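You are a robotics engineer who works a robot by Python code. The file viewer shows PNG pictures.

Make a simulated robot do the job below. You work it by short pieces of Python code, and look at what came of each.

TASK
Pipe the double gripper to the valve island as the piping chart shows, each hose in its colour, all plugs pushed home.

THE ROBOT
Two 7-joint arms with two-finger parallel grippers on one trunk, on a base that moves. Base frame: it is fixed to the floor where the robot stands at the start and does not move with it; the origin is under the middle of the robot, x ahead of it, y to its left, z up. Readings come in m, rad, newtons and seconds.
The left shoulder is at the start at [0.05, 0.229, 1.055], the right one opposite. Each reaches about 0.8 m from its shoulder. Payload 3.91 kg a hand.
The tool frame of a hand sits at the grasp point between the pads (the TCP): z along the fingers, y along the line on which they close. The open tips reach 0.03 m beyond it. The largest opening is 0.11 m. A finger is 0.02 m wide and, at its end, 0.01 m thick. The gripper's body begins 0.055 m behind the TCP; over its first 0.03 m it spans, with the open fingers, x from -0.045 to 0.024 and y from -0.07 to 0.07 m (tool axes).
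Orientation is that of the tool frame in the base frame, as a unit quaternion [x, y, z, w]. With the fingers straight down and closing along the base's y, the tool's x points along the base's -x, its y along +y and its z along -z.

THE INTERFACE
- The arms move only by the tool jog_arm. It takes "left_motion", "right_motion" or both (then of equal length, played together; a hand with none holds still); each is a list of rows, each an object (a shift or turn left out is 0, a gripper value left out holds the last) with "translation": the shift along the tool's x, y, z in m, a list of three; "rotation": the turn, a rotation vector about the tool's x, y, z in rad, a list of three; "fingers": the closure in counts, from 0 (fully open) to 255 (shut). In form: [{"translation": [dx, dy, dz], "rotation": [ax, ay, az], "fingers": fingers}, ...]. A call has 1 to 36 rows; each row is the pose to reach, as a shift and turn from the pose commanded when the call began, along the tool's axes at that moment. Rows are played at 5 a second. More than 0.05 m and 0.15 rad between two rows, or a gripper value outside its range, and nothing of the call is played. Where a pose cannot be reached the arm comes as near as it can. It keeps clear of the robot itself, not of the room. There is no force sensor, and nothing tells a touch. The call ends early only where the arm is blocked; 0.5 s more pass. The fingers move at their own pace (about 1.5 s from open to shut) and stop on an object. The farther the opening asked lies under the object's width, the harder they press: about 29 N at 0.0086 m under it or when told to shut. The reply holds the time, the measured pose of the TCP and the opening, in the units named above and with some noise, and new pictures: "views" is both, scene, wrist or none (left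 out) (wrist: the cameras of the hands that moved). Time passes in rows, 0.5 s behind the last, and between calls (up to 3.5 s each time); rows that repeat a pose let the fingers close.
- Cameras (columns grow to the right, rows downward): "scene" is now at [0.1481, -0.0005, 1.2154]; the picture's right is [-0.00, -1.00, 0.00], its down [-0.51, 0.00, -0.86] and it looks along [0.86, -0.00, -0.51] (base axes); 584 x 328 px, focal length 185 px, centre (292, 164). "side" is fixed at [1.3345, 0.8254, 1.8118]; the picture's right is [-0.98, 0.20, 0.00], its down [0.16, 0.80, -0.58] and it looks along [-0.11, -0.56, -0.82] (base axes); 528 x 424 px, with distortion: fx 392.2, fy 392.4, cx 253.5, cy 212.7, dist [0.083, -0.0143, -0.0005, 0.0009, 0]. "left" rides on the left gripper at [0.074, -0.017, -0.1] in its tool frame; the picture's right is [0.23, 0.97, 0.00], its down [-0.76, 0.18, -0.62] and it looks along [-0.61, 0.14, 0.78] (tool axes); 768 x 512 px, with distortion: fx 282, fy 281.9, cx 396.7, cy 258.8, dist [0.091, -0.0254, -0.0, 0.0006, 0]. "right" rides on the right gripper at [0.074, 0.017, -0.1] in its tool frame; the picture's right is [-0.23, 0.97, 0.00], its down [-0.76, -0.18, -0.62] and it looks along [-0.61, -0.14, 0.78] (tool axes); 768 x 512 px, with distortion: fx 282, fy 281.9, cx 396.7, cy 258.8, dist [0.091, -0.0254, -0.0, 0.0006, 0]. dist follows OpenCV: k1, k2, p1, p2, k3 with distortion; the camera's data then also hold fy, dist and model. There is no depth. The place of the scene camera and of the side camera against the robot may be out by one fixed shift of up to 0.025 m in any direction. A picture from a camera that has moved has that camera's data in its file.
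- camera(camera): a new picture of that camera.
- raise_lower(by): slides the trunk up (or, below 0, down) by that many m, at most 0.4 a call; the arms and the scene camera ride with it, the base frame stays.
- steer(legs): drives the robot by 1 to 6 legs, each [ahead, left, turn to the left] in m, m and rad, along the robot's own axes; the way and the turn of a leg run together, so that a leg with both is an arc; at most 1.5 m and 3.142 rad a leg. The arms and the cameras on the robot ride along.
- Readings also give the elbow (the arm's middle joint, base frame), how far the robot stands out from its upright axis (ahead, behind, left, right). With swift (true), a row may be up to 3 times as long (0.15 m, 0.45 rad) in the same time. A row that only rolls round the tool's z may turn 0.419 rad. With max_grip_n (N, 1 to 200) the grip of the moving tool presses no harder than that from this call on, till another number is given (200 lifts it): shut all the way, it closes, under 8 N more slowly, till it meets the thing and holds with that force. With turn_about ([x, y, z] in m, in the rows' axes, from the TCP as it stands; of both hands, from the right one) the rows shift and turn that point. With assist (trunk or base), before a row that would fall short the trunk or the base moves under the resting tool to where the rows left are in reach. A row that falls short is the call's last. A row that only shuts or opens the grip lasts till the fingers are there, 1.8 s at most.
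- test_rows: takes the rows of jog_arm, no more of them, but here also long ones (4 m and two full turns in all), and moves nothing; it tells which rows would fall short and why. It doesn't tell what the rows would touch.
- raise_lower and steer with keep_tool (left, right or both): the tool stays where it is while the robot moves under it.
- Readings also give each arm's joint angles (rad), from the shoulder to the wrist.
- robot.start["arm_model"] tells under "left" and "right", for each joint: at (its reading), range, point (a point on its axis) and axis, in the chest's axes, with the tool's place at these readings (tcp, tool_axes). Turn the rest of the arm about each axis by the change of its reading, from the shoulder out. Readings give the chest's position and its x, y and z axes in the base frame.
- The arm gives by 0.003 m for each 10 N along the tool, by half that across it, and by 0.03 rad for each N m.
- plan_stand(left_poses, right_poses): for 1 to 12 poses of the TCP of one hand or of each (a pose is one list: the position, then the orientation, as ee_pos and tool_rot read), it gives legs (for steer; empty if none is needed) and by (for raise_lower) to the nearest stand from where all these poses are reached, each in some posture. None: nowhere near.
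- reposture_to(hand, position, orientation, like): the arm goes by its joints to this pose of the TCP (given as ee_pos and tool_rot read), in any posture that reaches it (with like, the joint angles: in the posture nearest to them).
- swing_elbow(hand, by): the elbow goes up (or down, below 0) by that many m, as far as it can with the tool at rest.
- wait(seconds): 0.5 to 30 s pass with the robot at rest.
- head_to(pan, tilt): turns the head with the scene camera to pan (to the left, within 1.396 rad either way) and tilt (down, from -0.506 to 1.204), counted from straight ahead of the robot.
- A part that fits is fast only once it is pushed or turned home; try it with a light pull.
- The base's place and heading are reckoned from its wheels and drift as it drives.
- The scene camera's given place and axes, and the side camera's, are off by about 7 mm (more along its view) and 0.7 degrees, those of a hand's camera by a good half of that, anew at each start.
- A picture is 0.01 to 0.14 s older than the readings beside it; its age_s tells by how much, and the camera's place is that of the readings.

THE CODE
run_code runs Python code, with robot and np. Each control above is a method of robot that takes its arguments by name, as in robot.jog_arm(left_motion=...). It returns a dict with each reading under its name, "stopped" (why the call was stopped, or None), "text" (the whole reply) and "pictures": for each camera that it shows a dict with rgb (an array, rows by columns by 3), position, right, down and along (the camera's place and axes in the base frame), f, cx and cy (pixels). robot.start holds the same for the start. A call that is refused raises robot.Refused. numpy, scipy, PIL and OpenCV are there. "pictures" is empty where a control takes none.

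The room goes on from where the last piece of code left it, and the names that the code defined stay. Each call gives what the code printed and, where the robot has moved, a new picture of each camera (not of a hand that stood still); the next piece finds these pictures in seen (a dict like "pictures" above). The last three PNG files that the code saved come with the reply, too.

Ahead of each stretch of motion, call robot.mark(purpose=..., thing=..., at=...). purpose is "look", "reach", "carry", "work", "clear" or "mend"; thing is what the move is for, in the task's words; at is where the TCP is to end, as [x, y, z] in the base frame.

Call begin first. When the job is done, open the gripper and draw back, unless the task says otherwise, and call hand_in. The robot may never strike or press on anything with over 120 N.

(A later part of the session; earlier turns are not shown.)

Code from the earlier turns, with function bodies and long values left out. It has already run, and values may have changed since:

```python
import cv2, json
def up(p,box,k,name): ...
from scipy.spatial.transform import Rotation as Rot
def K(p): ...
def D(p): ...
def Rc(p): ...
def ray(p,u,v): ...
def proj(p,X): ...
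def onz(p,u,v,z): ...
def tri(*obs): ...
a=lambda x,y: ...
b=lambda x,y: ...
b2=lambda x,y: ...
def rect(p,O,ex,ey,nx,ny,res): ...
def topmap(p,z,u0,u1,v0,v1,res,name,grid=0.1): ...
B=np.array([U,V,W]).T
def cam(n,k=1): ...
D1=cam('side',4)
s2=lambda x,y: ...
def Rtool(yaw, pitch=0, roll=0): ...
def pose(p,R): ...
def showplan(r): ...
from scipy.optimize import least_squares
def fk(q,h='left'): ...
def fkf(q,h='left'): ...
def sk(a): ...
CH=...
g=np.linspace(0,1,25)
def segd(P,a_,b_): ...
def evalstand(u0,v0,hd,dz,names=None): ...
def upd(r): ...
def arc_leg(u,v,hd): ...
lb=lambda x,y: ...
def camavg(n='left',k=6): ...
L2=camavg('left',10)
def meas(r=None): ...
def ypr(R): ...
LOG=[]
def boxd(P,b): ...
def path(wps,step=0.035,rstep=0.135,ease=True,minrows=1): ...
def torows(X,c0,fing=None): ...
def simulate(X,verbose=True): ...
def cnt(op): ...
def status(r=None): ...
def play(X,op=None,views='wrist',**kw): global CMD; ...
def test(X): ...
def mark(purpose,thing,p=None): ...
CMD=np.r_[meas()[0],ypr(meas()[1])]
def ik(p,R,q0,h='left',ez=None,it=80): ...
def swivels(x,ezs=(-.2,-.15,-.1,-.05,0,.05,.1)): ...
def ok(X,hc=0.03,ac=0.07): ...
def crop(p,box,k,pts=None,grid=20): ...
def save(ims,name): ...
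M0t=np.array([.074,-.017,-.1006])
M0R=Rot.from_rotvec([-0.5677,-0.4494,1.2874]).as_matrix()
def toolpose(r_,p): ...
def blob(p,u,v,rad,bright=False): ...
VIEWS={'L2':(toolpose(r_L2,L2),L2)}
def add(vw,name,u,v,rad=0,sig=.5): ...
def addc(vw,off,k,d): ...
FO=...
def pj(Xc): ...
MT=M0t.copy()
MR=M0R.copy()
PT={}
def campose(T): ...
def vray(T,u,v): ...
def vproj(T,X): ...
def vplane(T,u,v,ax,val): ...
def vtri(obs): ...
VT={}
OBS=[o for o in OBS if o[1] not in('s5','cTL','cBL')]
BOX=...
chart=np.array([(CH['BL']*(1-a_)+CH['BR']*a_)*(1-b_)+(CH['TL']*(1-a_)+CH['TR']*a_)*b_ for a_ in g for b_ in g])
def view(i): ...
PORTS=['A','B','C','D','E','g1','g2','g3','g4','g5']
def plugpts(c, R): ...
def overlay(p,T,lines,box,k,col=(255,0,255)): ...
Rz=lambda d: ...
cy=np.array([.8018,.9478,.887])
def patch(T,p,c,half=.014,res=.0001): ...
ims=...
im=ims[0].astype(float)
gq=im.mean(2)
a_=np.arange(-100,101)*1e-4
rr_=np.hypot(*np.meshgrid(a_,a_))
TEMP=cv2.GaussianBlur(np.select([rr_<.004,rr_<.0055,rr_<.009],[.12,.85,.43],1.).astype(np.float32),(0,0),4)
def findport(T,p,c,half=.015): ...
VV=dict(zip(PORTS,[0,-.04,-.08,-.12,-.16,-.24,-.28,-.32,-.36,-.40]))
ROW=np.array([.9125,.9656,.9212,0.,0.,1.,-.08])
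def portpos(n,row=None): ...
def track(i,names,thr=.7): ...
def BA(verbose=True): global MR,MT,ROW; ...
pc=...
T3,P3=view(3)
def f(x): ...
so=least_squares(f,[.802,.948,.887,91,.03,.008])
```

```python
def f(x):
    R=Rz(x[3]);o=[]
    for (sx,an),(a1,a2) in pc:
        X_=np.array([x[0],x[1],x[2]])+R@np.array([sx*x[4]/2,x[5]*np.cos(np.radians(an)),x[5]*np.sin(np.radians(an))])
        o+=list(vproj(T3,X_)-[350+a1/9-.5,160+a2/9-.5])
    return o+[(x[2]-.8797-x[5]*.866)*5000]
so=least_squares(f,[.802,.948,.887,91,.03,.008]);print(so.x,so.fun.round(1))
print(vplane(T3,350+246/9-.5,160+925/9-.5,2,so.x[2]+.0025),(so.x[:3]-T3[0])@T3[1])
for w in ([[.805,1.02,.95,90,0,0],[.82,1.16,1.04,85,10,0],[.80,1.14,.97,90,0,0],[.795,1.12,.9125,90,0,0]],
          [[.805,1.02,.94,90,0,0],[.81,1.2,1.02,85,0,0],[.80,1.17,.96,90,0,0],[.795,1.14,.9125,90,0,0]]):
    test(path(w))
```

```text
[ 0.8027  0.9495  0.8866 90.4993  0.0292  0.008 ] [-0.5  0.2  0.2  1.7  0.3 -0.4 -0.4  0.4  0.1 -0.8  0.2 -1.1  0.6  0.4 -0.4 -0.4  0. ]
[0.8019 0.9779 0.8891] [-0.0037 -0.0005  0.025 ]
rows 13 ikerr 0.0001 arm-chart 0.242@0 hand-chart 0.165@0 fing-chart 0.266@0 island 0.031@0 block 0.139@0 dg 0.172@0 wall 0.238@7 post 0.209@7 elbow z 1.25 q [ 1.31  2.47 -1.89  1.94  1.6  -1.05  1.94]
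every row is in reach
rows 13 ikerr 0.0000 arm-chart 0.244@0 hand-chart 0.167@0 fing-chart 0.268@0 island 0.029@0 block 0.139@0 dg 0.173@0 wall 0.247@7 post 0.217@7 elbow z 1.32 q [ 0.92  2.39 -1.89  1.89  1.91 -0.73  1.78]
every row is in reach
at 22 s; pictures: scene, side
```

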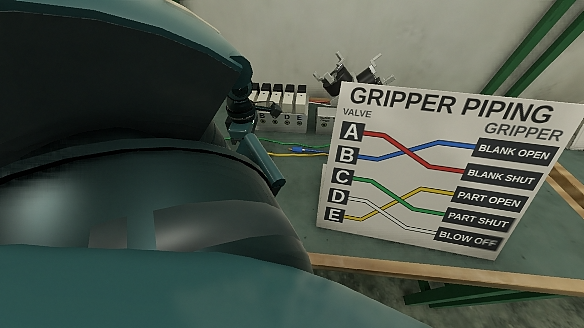

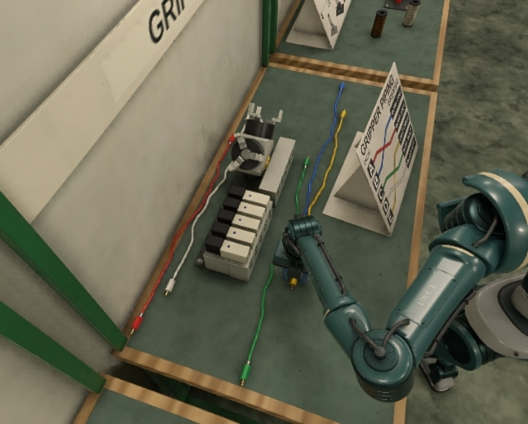

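```python
def grip(op=0.0): return play([CMD],op=op)
r=grip(0.0)
assert 0.011<r['left_opening']<0.018
X=path([[.805,1.02,.945,90,0,0],[.815,1.19,1.02,85,0,0]])
if ok(X):
    mark('carry','yellow hose',[.795,1.13,.9125]);r=play(X)
```

```text
t 23.1 pos [0.8027 0.9467 0.9115] ypr [91.51  0.1  -0.06] cmd [ 0.802   0.9455  0.9125 91.5     0.      0.    ] open 0.0147 
 q [1.726, 2.204, -2.002, 2.19, 1.314, -1.381, 2.58] elbow [0.6245 1.1786 1.164 ] chest [0.2932 0.8    1.1984] arm-chart 0.228
  ! left joints allow a turn about the tool's z of [5.585, -0.698]
LOG 4
rows 9 ikerr 0.0000 arm-chart 0.243@0 hand-chart 0.166@0 fing-chart 0.267@0 island 0.030@0 block 0.139@0 dg 0.173@0 wall 0.241@8 post 0.211@8 elbow z 1.33 q [ 1.    2.56 -1.65  1.72  2.01 -1.13  1.48]
every row is in reach
t 25.4 pos [0.8148 1.1913 1.0213] ypr [85.19  0.41  0.04] cmd [ 0.815  1.19   1.02  85.     0.     0.   ] open 0.0147 
 q [1.639, 2.559, -1.515, 1.724, 1.522, -1.674, 1.599] elbow [0.5163 1.2026 1.182 ] chest [0.2923 0.8001 1.1979] arm-chart 0.278
  ! left joints allow a turn about the tool's z of [4.538, -1.396]
LOG 5
at 25 s; pictures: scene, left, side
```

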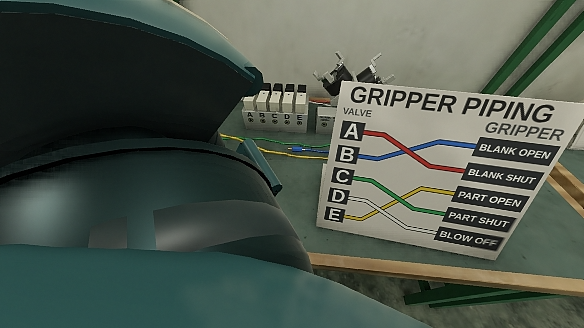

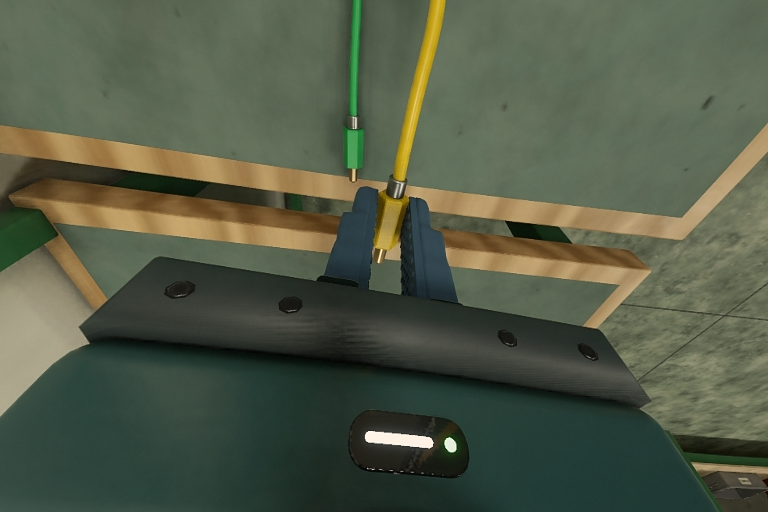

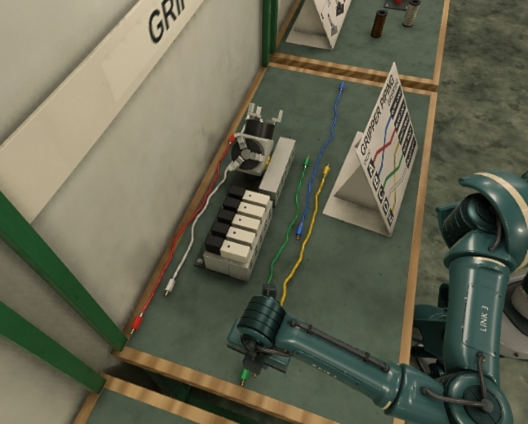

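```python
bb=lambda x,y:(100+x/3.5-.5,50+y/3.5-.5)
b6=lambda x,y:(180+x/6-.5,90+y/6-.5)
T0=VT[0]
gt=vplane(T0,340+1453/4-.5,120+101/4-.5,2,.887);rt=vplane(T0,340+1133/4-.5,120+648/4-.5,2,.887);wt=vplane(T0,340+918/4-.5,120+625/4-.5,2,.887)
foot=vplane(T0,441/5+280-.5,815/5-.5,2,.882)
print(gt,rt,wt,foot)
CP=[([.8018,.9779,.887],b6(669,1192)),([.8251,.8327,.887],b6(706,893)),(gt,bb(497,1174)),(rt,bb(110,994)),(wt,bb(229,860)),(PT['dB'],b6(327,856)),(PT['dC'],b6(360,779)),(PT['dC']+[0,-.08,0],b6(420,634)),([.7402,.7293,1.1448],bb(897,345)),(foot,bb(779,569))]
def sidecam(x,rgb=None):
    p=dict(D1);p['position']=D1['position']+x[:3];R=Rot.from_rotvec(x[3:]).as_matrix()@Rc(D1);p['right'],p['down'],p['along']=R.T
    if rgb is not None:p['rgb']=rgb
    return p
def f(x):
    p=sidecam(x);return np.r_[(proj(p,np.array([c_[0] for c_ in CP])@B.T)-np.array([c_[1] for c_ in CP])).ravel()/.5,x[:3]/.03,x[3:]/.012]
so=least_squares(f,np.zeros(6));SX=so.x;print(SX,(so.fun[:-6]*.5).round(1))
def smap(name='a.png',k=1,z=.886,box=(.55,1.2,.1,1.3),res=.0009):
    p=sidecam(SX,cam('side',k)['rgb']);topmap(p,z,*box,res,name);return p
p_=smap()
T5,P5=view(5)
save([crop(LOG[4]['pic'],(350,160,430,280),9),crop(P5,(350,160,430,280),9)],'b.png')
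```

```text
[0.8453 1.2255 0.887 ] [1.1243 1.2017 0.887 ] [1.0905 1.0924 0.887 ] [0.7818 0.7255 0.882 ]
[ 0.0041  0.0238 -0.0258 -0.012  -0.0124  0.0057] [ 0.7 -0.3  0.3 -0.5  0.   0.4 -0.5  0.4  0.4  0.1 -0.1 -0.6 -0.2 -0.6  0.2 -0.6 -0.7  1.5 -0.1  0. ]
at 25 s; pictures: a.png, b.png
```

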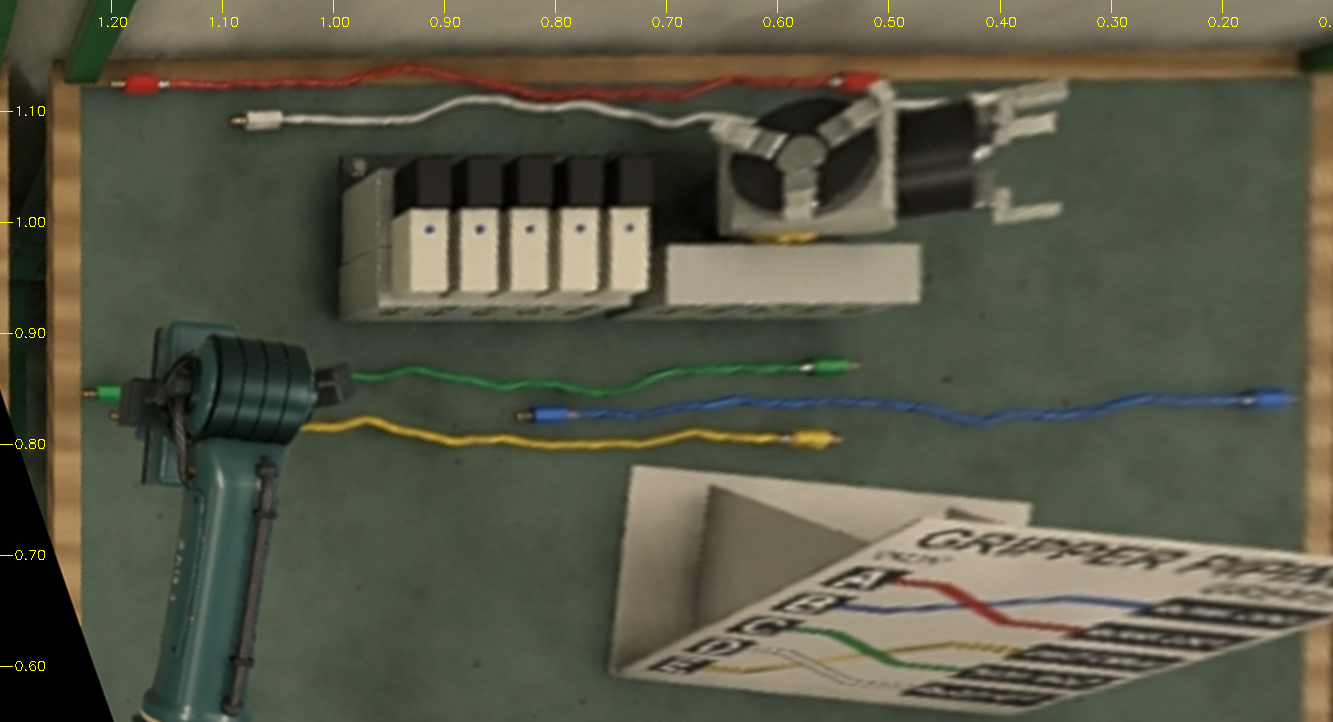

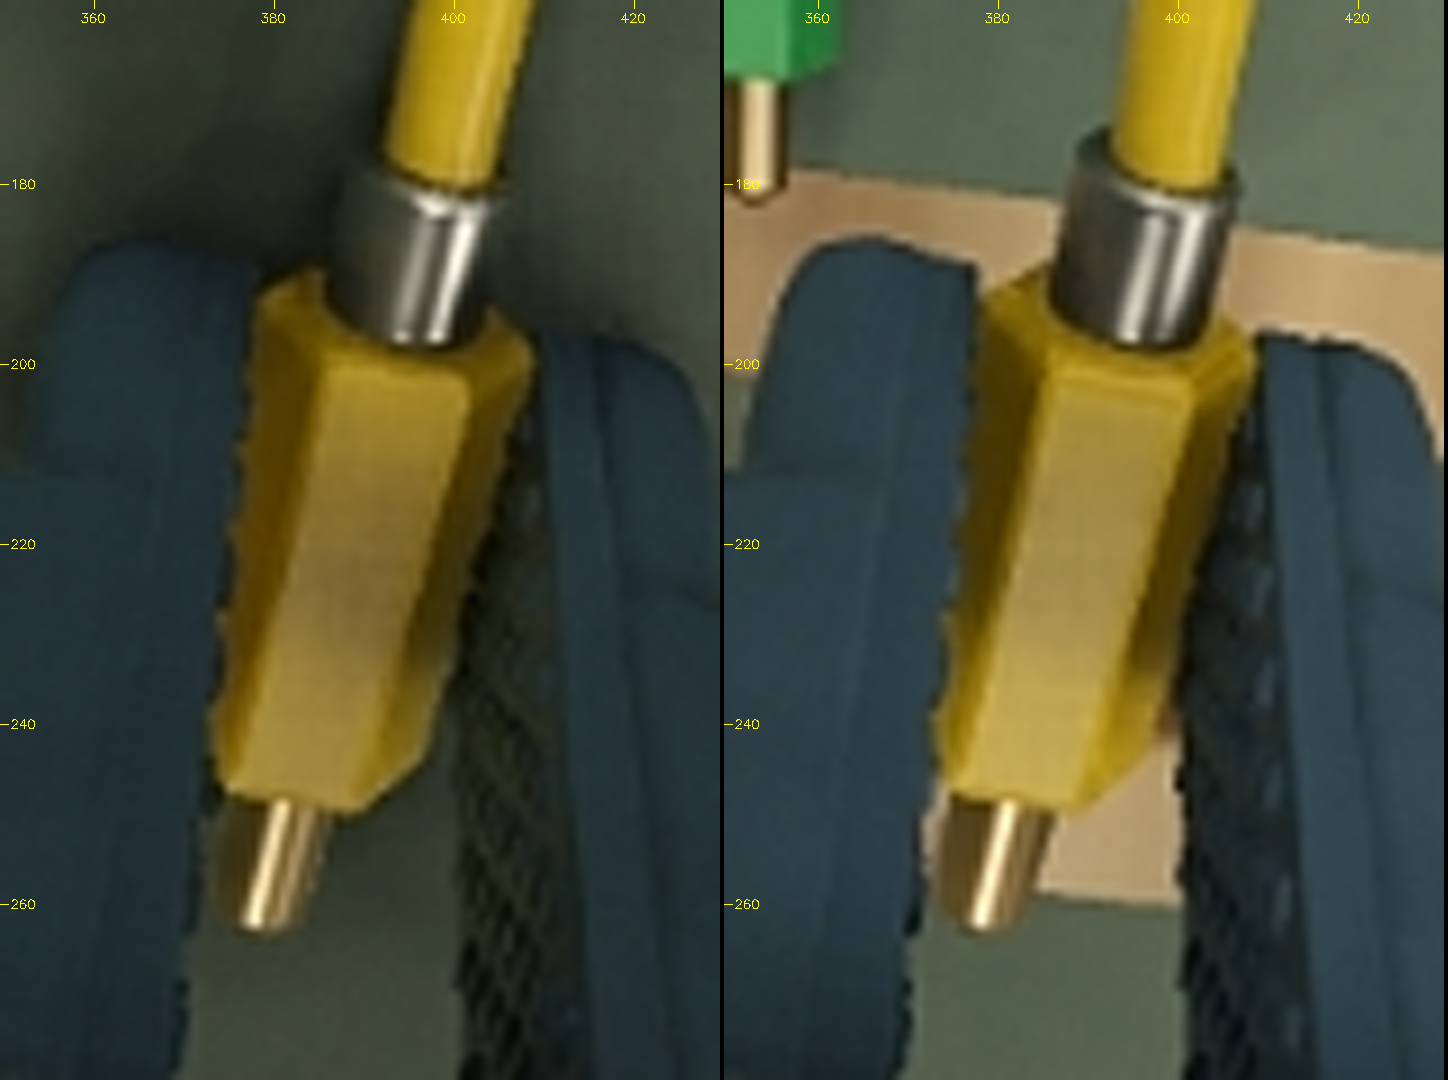

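```python
for x in ([.805,.565,.912,-90,0,0],[.868,.55,.912,-90,0,0],[.86,.565,.946,0,0,0]): swivels(x,(-.15,-.1,-.05,0,.05))
for w in ([[.80,1.20,.95,88,0,0],[.785,1.205,.9125,90,0,0]],[[.80,1.20,.95,88,0,0],[.79,1.20,.9125,90,0,0]]):
    test(path(w,step=.03))
```

```text
[  0.805   0.565   0.912 -90.      0.      0.   ]
   ez -0.15 [ 0.83  0.75 -0.78  1.61  1.05 -1.78 -0.03] elbow [0.78 0.86 1.05] cl 0.080
   ez -0.10 [ 1.05  0.86 -1.14  1.61  1.24 -1.61  0.05] elbow [0.8  0.87 1.1 ] cl 0.077
   ez -0.05 [ 1.32  0.9  -1.53  1.61  1.41 -1.43  0.09] elbow [0.81 0.86 1.15] cl 0.071
   ez 0.00 [ 1.6   0.87 -1.92  1.61  1.58 -1.24  0.11] elbow [0.82 0.85 1.2 ] cl 0.071
   ez 0.05 [ 1.84  0.78 -2.29  1.61  1.77 -1.05  0.08] elbow [0.81 0.83 1.25] cl 0.073
[  0.868   0.55    0.912 -90.      0.      0.   ]
   ez -0.15 [ 0.88  0.66 -0.68  1.32  0.94 -1.79 -0.27] elbow [0.77 0.83 1.05] cl 0.094
   ez -0.10 [ 1.08  0.79 -1.08  1.32  1.21 -1.61 -0.17] elbow [0.8  0.84 1.1 ] cl 0.094
   ez -0.05 [ 1.34  0.83 -1.51  1.32  1.45 -1.43 -0.13] elbow [0.81 0.84 1.15] cl 0.091
   ez 0.00 [ 1.6   0.81 -1.94  1.32  1.68 -1.24 -0.13] elbow [0.81 0.83 1.2 ] cl 0.092
   ez 0.05 [ 1.83  0.7  -2.37  1.32  1.97 -1.04 -0.19] elbow [0.8  0.8  1.25] cl 0.099
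[0.86  0.565 0.946 0.    0.    0.   ]
   ez -0.15 [ 0.86  0.68 -0.59  1.44  0.94 -1.91  1.33] elbow [0.77 0.84 1.05] cl 0.090
   ez -0.10 [ 1.05  0.83 -0.96  1.44  1.2  -1.72  1.43] elbow [0.8  0.86 1.1 ] cl 0.090
   ez -0.05 [ 1.31  0.9  -1.37  1.44  1.41 -1.54  1.48] elbow [0.81 0.86 1.15] cl 0.092
   ez 0.00 [ 1.59  0.9  -1.8   1.44  1.61 -1.36  1.49] elbow [0.82 0.86 1.2 ] cl 0.097
   ez 0.05 [ 1.85  0.82 -2.21  1.44  1.83 -1.17  1.46] elbow [0.81 0.84 1.25] cl 0.106
rows 6 ikerr 0.0259 arm-chart 0.278@0 hand-chart 0.372@0 fing-chart 0.472@0 island 0.139@3 block 0.365@2 dg 0.372@0 wall 0.243@0 post 0.213@0 elbow z 1.24 q [ 1.37  2.56 -1.93  1.72  1.68 -1.08  1.63]
left hand would fall short: row 2, 3, 4, 5, 6 (row 2: joint 2, 6 at its end (1 is at the shoulder); short by 0.013 m and 0.0 rad; another posture of the arm reaches the last pose; with assist the robot looks for a place from which the rows are in reach)
rows 6 ikerr 0.0255 arm-chart 0.278@0 hand-chart 0.373@0 fing-chart 0.472@0 island 0.136@4 block 0.361@5 dg 0.373@0 wall 0.244@0 post 0.214@0 elbow z 1.23 q [ 1.4   2.55 -1.92  1.72  1.65 -1.12  1.65]
left hand would fall short: row 2, 3, 4, 5, 6 (row 2: joint 2, 6 at its end (1 is at the shoulder); short by 0.013 m and 0.0 rad; another posture of the arm reaches the last pose; with assist the robot looks for a place from which the rows are in reach)
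at 25 s; pictures: scene, side
```

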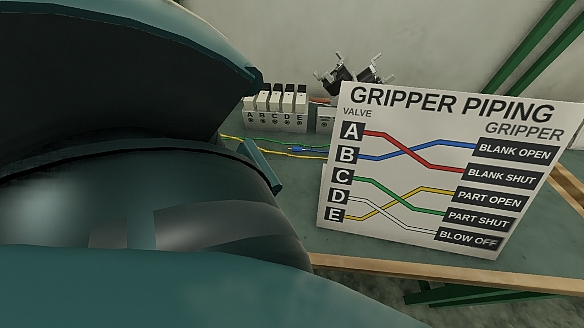

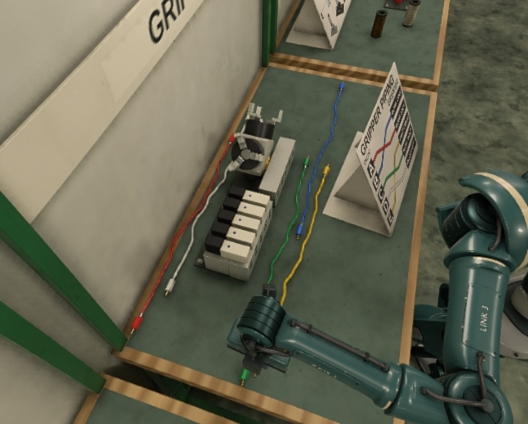

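```python
X=path([[.798,1.196,.96,87,3,8],[.787,1.20,.9165,89,3,12]],step=.03)
if ok(X):
    r=play(X)
    mark('clear','yellow hose',[.80,1.15,.97])
    r=grip(0.028)
```

```text
rows 5 ikerr 0.0000 arm-chart 0.278@0 hand-chart 0.369@0 fing-chart 0.470@0 island 0.125@3 block 0.353@3 dg 0.368@1 wall 0.241@0 post 0.211@0 elbow z 1.16 q [ 1.7   2.51 -1.85  1.64  1.42 -1.59  1.66]
every row is in reach
t 26.7 pos [0.7875 1.2008 0.9175] ypr [89.26  3.21 11.8 ] cmd [ 0.787   1.2     0.9165 89.      3.     12.    ] open 0.0147 
 q [1.637, 2.498, -1.859, 1.641, 1.463, -1.539, 1.677] elbow [0.5343 1.2024 1.1766] chest [0.292  0.8013 1.1979] arm-chart 0.279
  ! left joints allow a turn about the tool's z of [4.538, -1.396]
LOG 6
t 27.7 pos [0.7877 1.2009 0.9179] ypr [89.15  3.26 11.9 ] cmd [ 0.787   1.2     0.9165 89.      3.     12.    ] open 0.0278 
 q [1.637, 2.498, -1.857, 1.641, 1.463, -1.541, 1.677] elbow [0.5345 1.2024 1.1765] chest [0.2921 0.8012 1.1978] arm-chart 0.278
  ! left joints allow a turn about the tool's z of [4.538, -1.396]
LOG 7
at 28 s; pictures: scene, left, side
```

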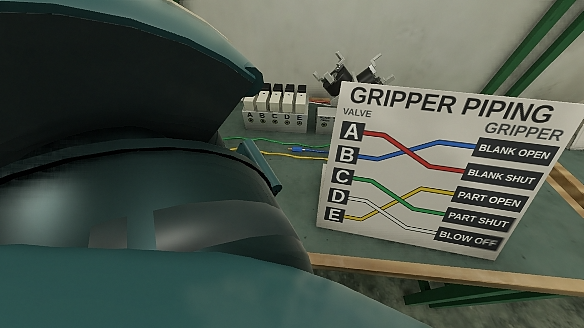

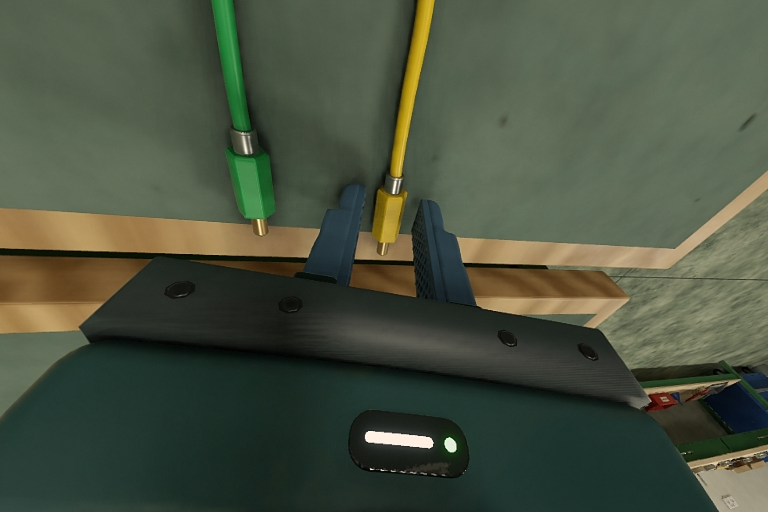

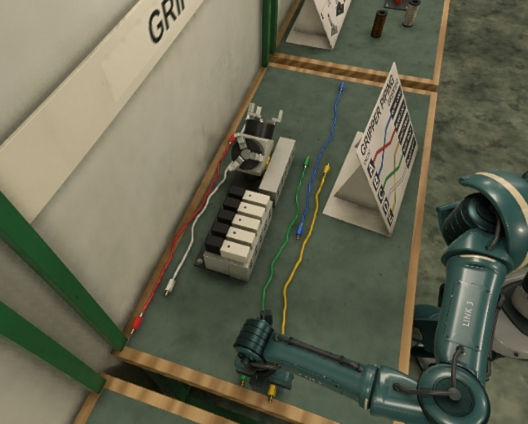

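```python
X=path([[.795,1.19,.96,88,2,9],[.815,1.0,.975,85,0,0],[.824,.82,.96,82,0,0],[.8255,.802,.94,82,0,0]])
if ok(X):
    mark('reach','blue hose plug',[.8255,.801,.913]);r=play(X,op=0.026)
p_=smap()
```

```text
rows 15 ikerr 0.0000 arm-chart 0.112@14 hand-chart 0.058@14 fing-chart 0.164@13 island 0.011@14 block 0.042@14 dg 0.057@14 wall 0.229@14 post 0.214@2 elbow z 1.19 q [ 1.68  1.69 -1.91  2.1   1.44 -1.38  2.81]
every row is in reach
t 31.2 pos [0.8266 0.8031 0.9388] ypr [82.07  0.46  0.16] cmd [ 0.8255  0.802   0.94   82.      0.      0.    ] open 0.0261 
 q [1.614, 1.681, -1.843, 2.098, 1.449, -1.384, 2.812] elbow [0.7518 1.0855 1.1892] chest [0.2925 0.8008 1.1952] arm-chart 0.113
  ! left joints allow a turn about the tool's z of [5.76, -0.175]
LOG 8
at 31 s; pictures: scene, left, side, a.png
```

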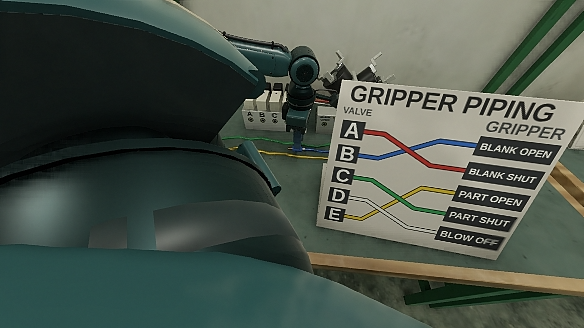

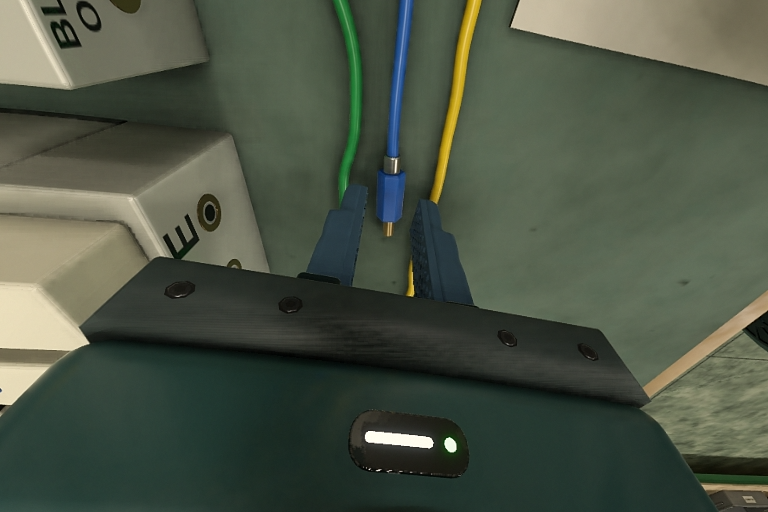

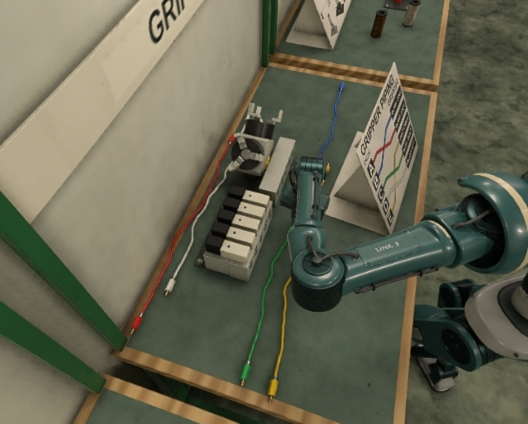

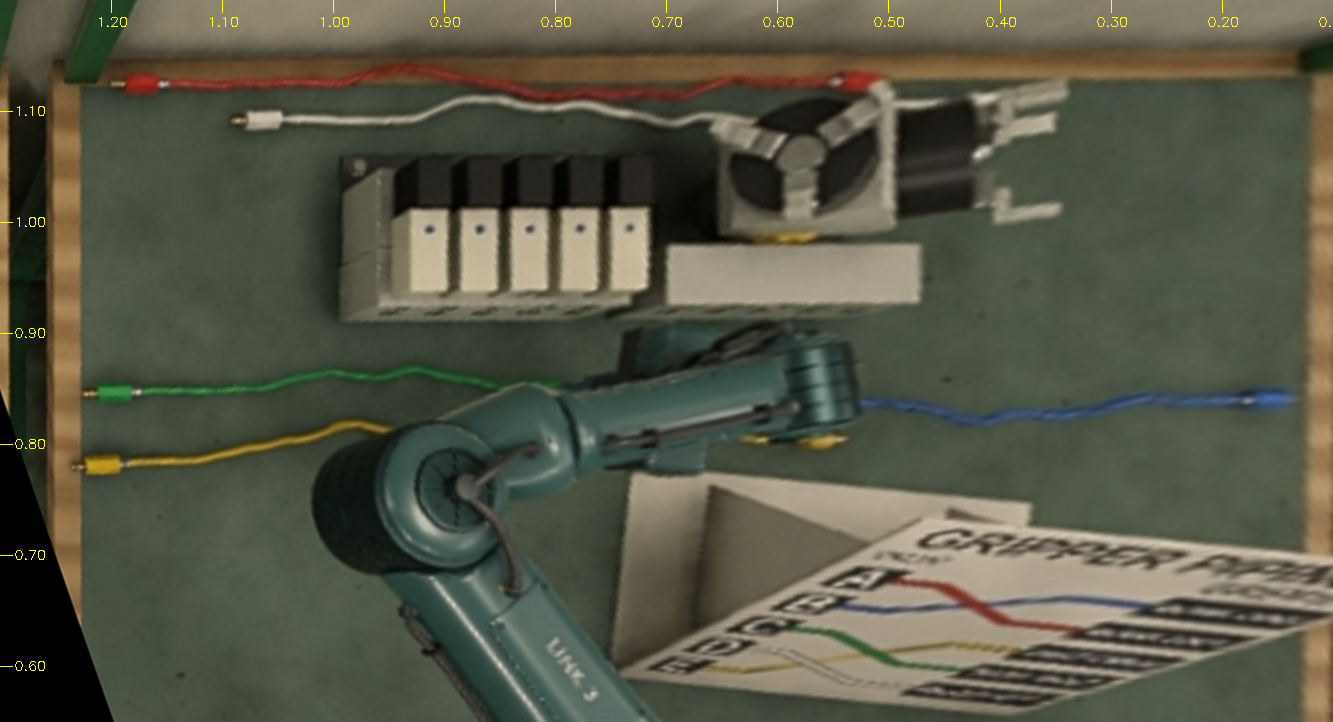

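```python
from scipy.optimize import minimize
def cmask(rgb,col):
    h=cv2.cvtColor(rgb,cv2.COLOR_RGB2HSV).astype(float);H,S,Vv=h[...,0]*2,h[...,1]/255,h[...,2]/255
    if col=='blue': return (H>205)&(H<245)&(S>.55)&(Vv>.2)
    if col=='yellow': return (H>35)&(H<62)&(S>.6)&(Vv>.15)
    if col=='green': return (H>110)&(H<160)&(S>.5)&(Vv>.1)
    if col=='red': return ((H>345)|(H<15))&(S>.55)&(Vv>.12)
    if col=='white': return (S<.22)&(Vv>.42)
HX=np.array([[sx*.0147,.008*np.cos(a_),.008*np.sin(a_)] for sx in(-1,1) for a_ in np.radians(np.arange(0,360,60))])
def fitplug(i,col,c0,yaw0,z=.8868,name='a.png',search=.008,show=True):
    T,p=view(i);uv=vproj(T,[c0[0],c0[1],z]);sc=282/np.linalg.norm(campose(T)[0]-[c0[0],c0[1],z]);hw=int(sc*.05)
    box=(max(0,int(uv[0])-hw),max(0,int(uv[1])-hw),int(uv[0])+hw,int(uv[1])+hw);k=4
    m=cmask(cv2.resize(p['rgb'][box[1]:box[3],box[0]:box[2]],None,fx=k,fy=k,interpolation=cv2.INTER_CUBIC),col).astype(np.float32)*2-1
    def cost(x):
        q=(vproj(T,HX@Rz(x[2]).T+[x[0]*1e-3,x[1]*1e-3,z])-box[:2]+.5)*k-.5
        im=np.zeros(m.shape,np.uint8);cv2.fillConvexPoly(im,cv2.convexHull((q*16).astype(np.int32)),255,cv2.LINE_AA,4)
        return -(im*m).sum()/max(1,im.sum())
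    best=min(([c0[0]*1e3+a1,c0[1]*1e3+a2,yaw0+a3] for a1 in np.linspace(-search,search,7)*1e3 for a2 in np.linspace(-search,search,7)*1e3 for a3 in(-16,-8,0,8,16)),key=cost)
    so=minimize(cost,best,method='Nelder-Mead',options=dict(initial_simplex=np.array(best)+np.vstack([np.zeros(3),np.diag([1.5,1.5,4])]),xatol=.02,fatol=1e-4))
    c=np.array([so.x[0]*1e-3,so.x[1]*1e-3,z]);print(col,'plug',c,'yaw %.1f'%so.x[2],'fit %.2f'%-so.fun)
    if show: save(overlay(p,T,plugpts(c,Rz(so.x[2])),box,max(2,int(900/(2*hw)))),name)
    return c,so.x[2]
def handmap(i,z,box,res=.0003,name='b.png',grid=.02):
    T,p=view(i);u0,u1,v0,v1=box
    vv,uu=np.meshgrid(np.arange(v1,v0,-res),np.arange(u1,u0,-res));X_=np.stack([uu,vv,np.full(uu.shape,z)],-1)
    o,R=campose(T);Xc=(X_-o)@R;uv=pj(Xc).astype(np.float32);uv[(Xc[...,2]<=0)|(np.hypot(Xc[...,0],Xc[...,1])>1.6*Xc[...,2])]=-10
    im=cv2.remap(p['rgb'],uv[...,0],uv[...,1],cv2.INTER_CUBIC)
    for u in np.arange(np.ceil(u0/grid)*grid,u1,grid):
        y=int((u1-u)/res);cv2.line(im,(0,y),(12,y),(255,255,0),1);cv2.putText(im,'%.2f'%u,(14,y+4),0,.42,(255,255,0),1)
    for v in np.arange(np.ceil(v0/grid)*grid,v1,grid):
        x=int((v1-v)/res);cv2.line(im,(x,0),(x,12),(255,255,0),1);cv2.putText(im,'%.2f'%v,(x-15,26),0,.42,(255,255,0),1)
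    save(im,name)
track(8,['E'])
cb,yb=fitplug(8,'blue',(.8255,.804),90)
handmap(8,.883,(.76,.92,.70,.90))
T1=VT[1];T8=view(8)[0]
print('block top front left',vplane(T1,505/3-.5,60+407/3-.5,0,.913),vplane(T8,72,88,0,.913))
print('block top back left',vplane(T1,481/3-.5,60+544/3-.5,2,.955))
print('island top front right',vplane(T1,652/3-.5,60+468/3-.5,0,.913))
```

```text
E 0.95 [1.2 0.4]; 
blue plug [0.8269 0.8077 0.8868] yaw 90.7 fit 0.62
block top front left [0.913  0.7513 0.9552] [0.913  0.7513 0.9546]
block top back left [0.9601 0.7517 0.955 ]
island top front right [0.913  0.7818 0.9538]
at 31 s; pictures: a.png, b.png
```

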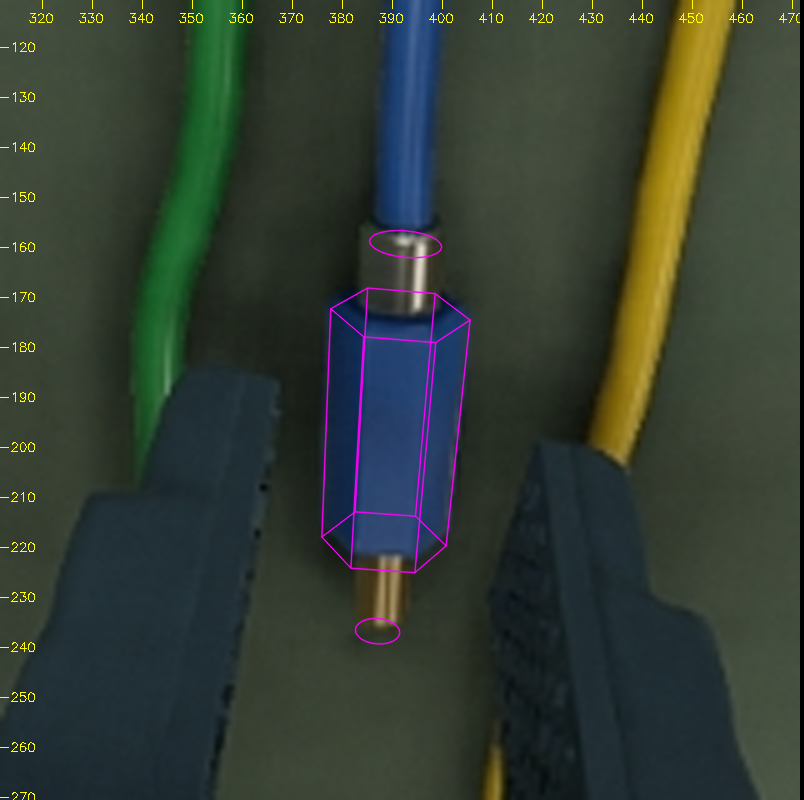

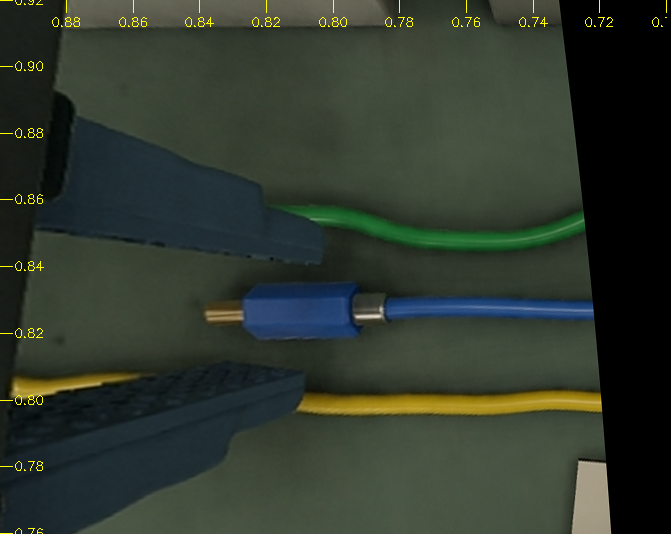

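```python
X=path([[.8258,.802,.9135,86,0,0]],step=.02)
if ok(X):
    r=play(X,op=0.025,views='none')
    r=grip(0.0)
    assert 0.011<r['left_opening']<0.018
    X=path([[.824,.86,.932,86,0,0],[.818,1.10,.935,88,0,2],[.8135,1.195,.922,89,3,5],[.813,1.20,.915,89,3,5]])
    if ok(X):
        mark('carry','blue hose',[.813,1.2,.915]);r=play(X)
p_=smap()
```

```text
rows 2 ikerr 0.0000 arm-chart 0.115@0 hand-chart 0.061@0 fing-chart 0.171@0 island 0.011@0 block 0.026@1 dg 0.056@1 wall 0.230@0 post 0.416@1 elbow z 1.19 q [ 1.58  1.66 -1.9   2.08  1.41 -1.29  2.89]
every row is in reach
t 32.0 pos [0.8273 0.8026 0.9121] ypr [86.22  0.31  0.09] cmd [ 0.8258  0.802   0.9135 86.      0.      0.    ] open 0.0261 
 q [1.562, 1.656, -1.887, 2.073, 1.41, -1.295, 2.894] elbow [0.7563 1.0797 1.189 ] chest [0.2926 0.8007 1.1952] arm-chart 0.120
  ! left joints allow a turn about the tool's z of [5.76, 0.0]
LOG 9
t 32.8 pos [0.8273 0.8027 0.9122] ypr [86.22  0.31  0.09] cmd [ 0.8258  0.802   0.9135 86.      0.      0.    ] open 0.0151 
 q [1.562, 1.656, -1.887, 2.073, 1.41, -1.295, 2.894] elbow [0.7562 1.0798 1.189 ] chest [0.2925 0.8008 1.1952] arm-chart 0.120
  ! left joints allow a turn about the tool's z of [5.76, 0.0]
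LOG 10
rows 13 ikerr 0.0000 arm-chart 0.128@0 hand-chart 0.074@0 fing-chart 0.181@0 island 0.013@0 block 0.043@0 dg 0.065@0 wall 0.232@0 post 0.205@10 elbow z 1.20 q [ 1.53  2.47 -1.87  1.63  1.54 -1.34  1.68]
every row is in reach
t 35.8 pos [0.8133 1.2012 0.9145] ypr [89.2   3.72  4.87] cmd [ 0.813  1.2    0.915 89.     3.     5.   ] open 0.0151 
 q [1.557, 2.471, -1.861, 1.637, 1.508, -1.363, 1.688] elbow [0.5426 1.2019 1.1923] chest [0.2925 0.8008 1.1949] arm-chart 0.277
  ! left joints allow a turn about the tool's z of [4.538, -1.396]
LOG 11
at 36 s; pictures: scene, left, side, a.png
```

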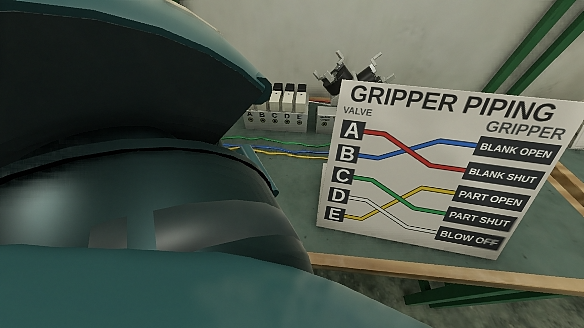

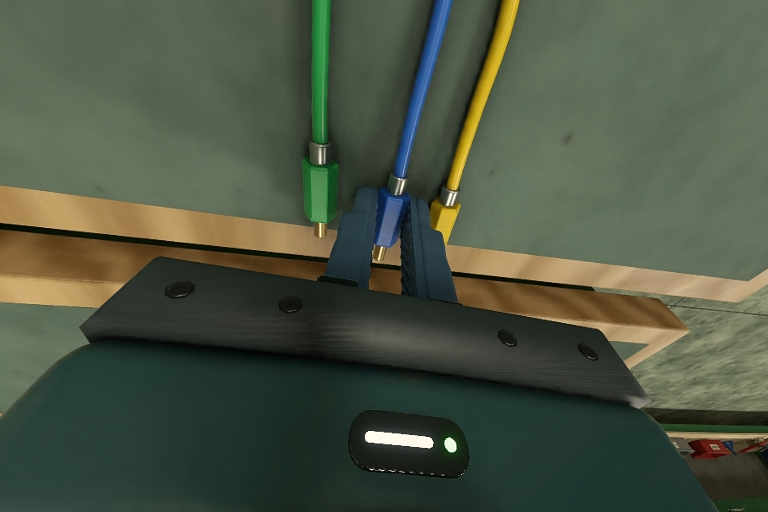

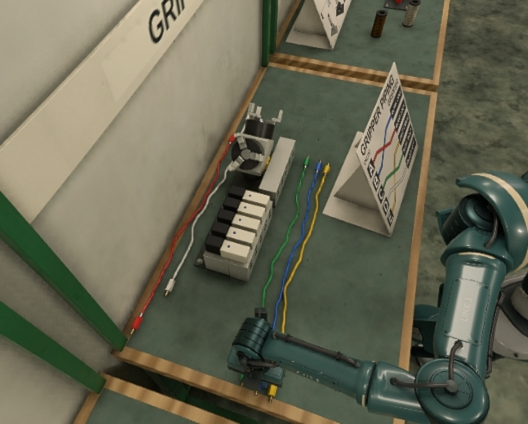

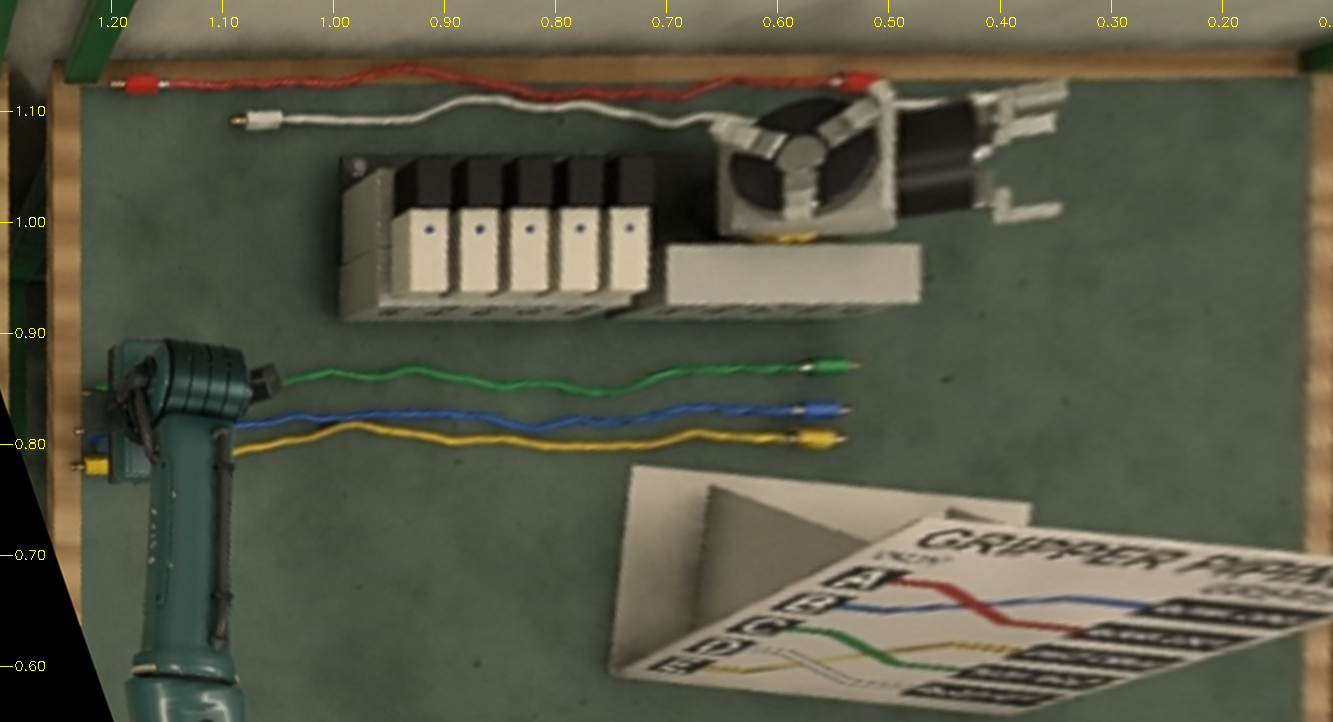

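```python
X=path([[.815,1.234,.916,89,5,6]],step=.02)
if ok(X):
    r=play(X,views='none')
    mark('clear','blue hose',[.815,1.22,.96])
    r=grip(0.026)
X=path([[.82,1.22,.965,85,4,5],[.825,1.0,1.0,15,0,0],[.83,.80,1.0,-55,0,0],[.832,.66,.985,-85,0,0]])
test(X)
p_=smap()
```

```text
rows 2 ikerr 0.0000 arm-chart 0.277@0 hand-chart 0.398@0 fing-chart 0.503@0 island 0.131@0 block 0.366@0 dg 0.385@0 wall 0.232@1 post 0.202@1 elbow z 1.19 q [ 1.55  2.45 -1.86  1.52  1.51 -1.37  1.59]
every row is in reach
t 36.7 pos [0.8152 1.2333 0.918 ] ypr [89.08  5.37  5.91] cmd [ 0.815  1.234  0.916 89.     5.     6.   ] open 0.0151 
 q [1.543, 2.452, -1.862, 1.532, 1.51, -1.368, 1.606] elbow [0.5485 1.2012 1.1954] chest [0.2925 0.8008 1.1949] arm-chart 0.277
  ! left joints allow a turn about the tool's z of [4.538, -1.396]
LOG 12
t 37.2 pos [0.815  1.2341 0.9164] ypr [89.08  5.47  5.86] cmd [ 0.815  1.234  0.916 89.     5.     6.   ] open 0.0255 
 q [1.543, 2.454, -1.862, 1.532, 1.51, -1.367, 1.604] elbow [0.5478 1.2013 1.1954] chest [0.2925 0.8008 1.1949] arm-chart 0.277
  ! left joints allow a turn about the tool's z of [4.538, -1.396]
LOG 13
rows 26 ikerr 0.0000 arm-chart 0.091@22 hand-chart 0.013@22 fing-chart 0.129@22 island 0.063@22 block 0.080@25 dg 0.034@22 wall 0.218@21 post 0.194@2 elbow z 1.18 q [ 1.46  1.23 -1.5   1.85  1.53 -1.55  0.08]
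every row is in reach
at 37 s; pictures: scene, left, side, a.png
```

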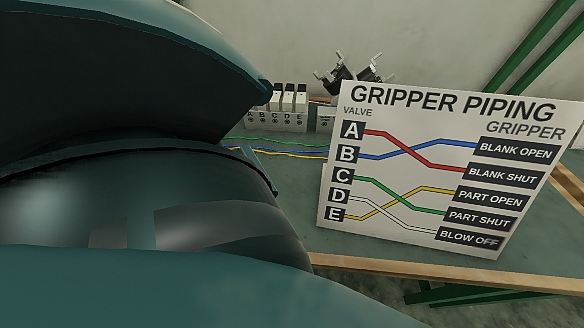

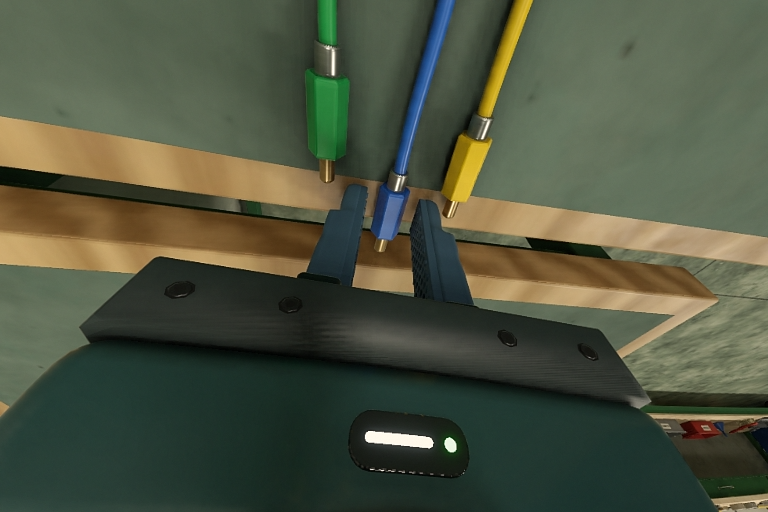

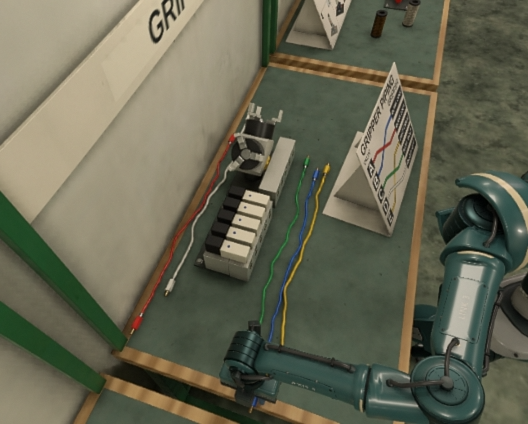

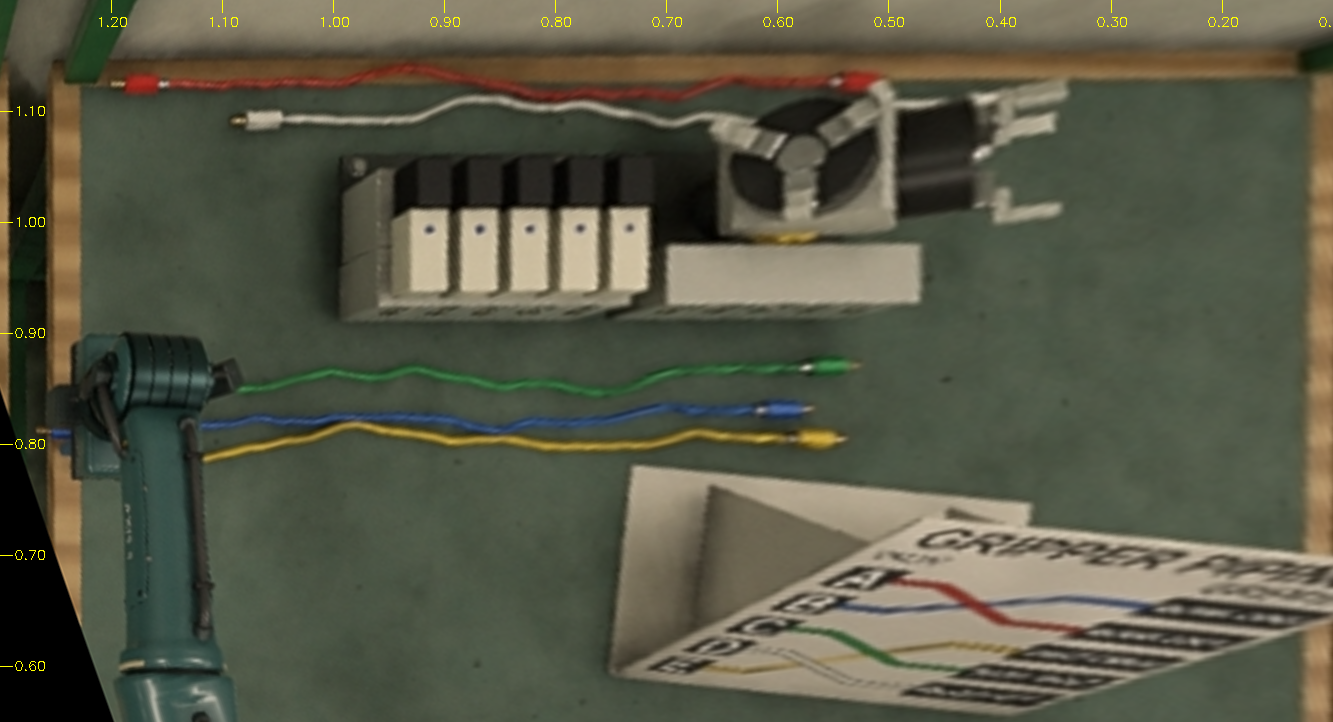

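```python
pS=sidecam(SX)
sb=onz(pS,*bb(819,513),.883)@B;o_,d_=ray(pS,*bb(918,400));o_=o_@B;d_=d_@B
nrm=np.array([.1,1,0]);st=o_+d_*((sb-o_)@nrm)/(d_@nrm);print(sb,st)
top=sb+(st-sb)*1.3;print(top)
strut=np.array([sb+(top-sb)*t for t in np.linspace(0,1,20)])
chart=np.vstack([chart[:625],strut,strut+[-.021,-.215,0]])
BOX['block']=([.912,.538,.8],[.961,.752,.955])
X=path([[.82,1.22,.955,85,4,5],[.835,1.02,.975,15,0,0],[.84,.83,.965,-65,0,0],[.838,.70,.955,-88,0,0],[.831,.605,.945,-90,0,0]])
if ok(X,hc=.025):
    mark('reach','blue hose plug',[.831,.597,.913]);r=play(X,op=0.026)
```

```text
[0.7631 0.6601 0.883 ] [0.7143 0.6649 1.0402]
[0.6997 0.6664 1.0874]
rows 29 ikerr 0.0000 arm-chart 0.085@28 hand-chart 0.033@27 fing-chart 0.081@26 island 0.025@23 block 0.046@28 dg 0.031@23 wall 0.209@20 post 0.191@2 elbow z 1.18 q [ 1.48  1.04 -1.64  1.68  1.51 -1.43  0.02]
every row is in reach
t 43.4 pos [0.8328 0.6064 0.942 ] ypr [-90.09  -0.51   0.03] cmd [  0.831   0.605   0.945 -90.      0.      0.   ] open 0.0255 
 q [1.463, 1.033, -1.641, 1.663, 1.501, -1.424, 0.016] elbow [0.8174 0.9008 1.1791] chest [0.2921 0.8017 1.1994] arm-chart 0.086
  ! left joints allow a turn about the tool's z of [2.967, -2.967]
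LOG 14
at 43 s; pictures: scene, left, side
```

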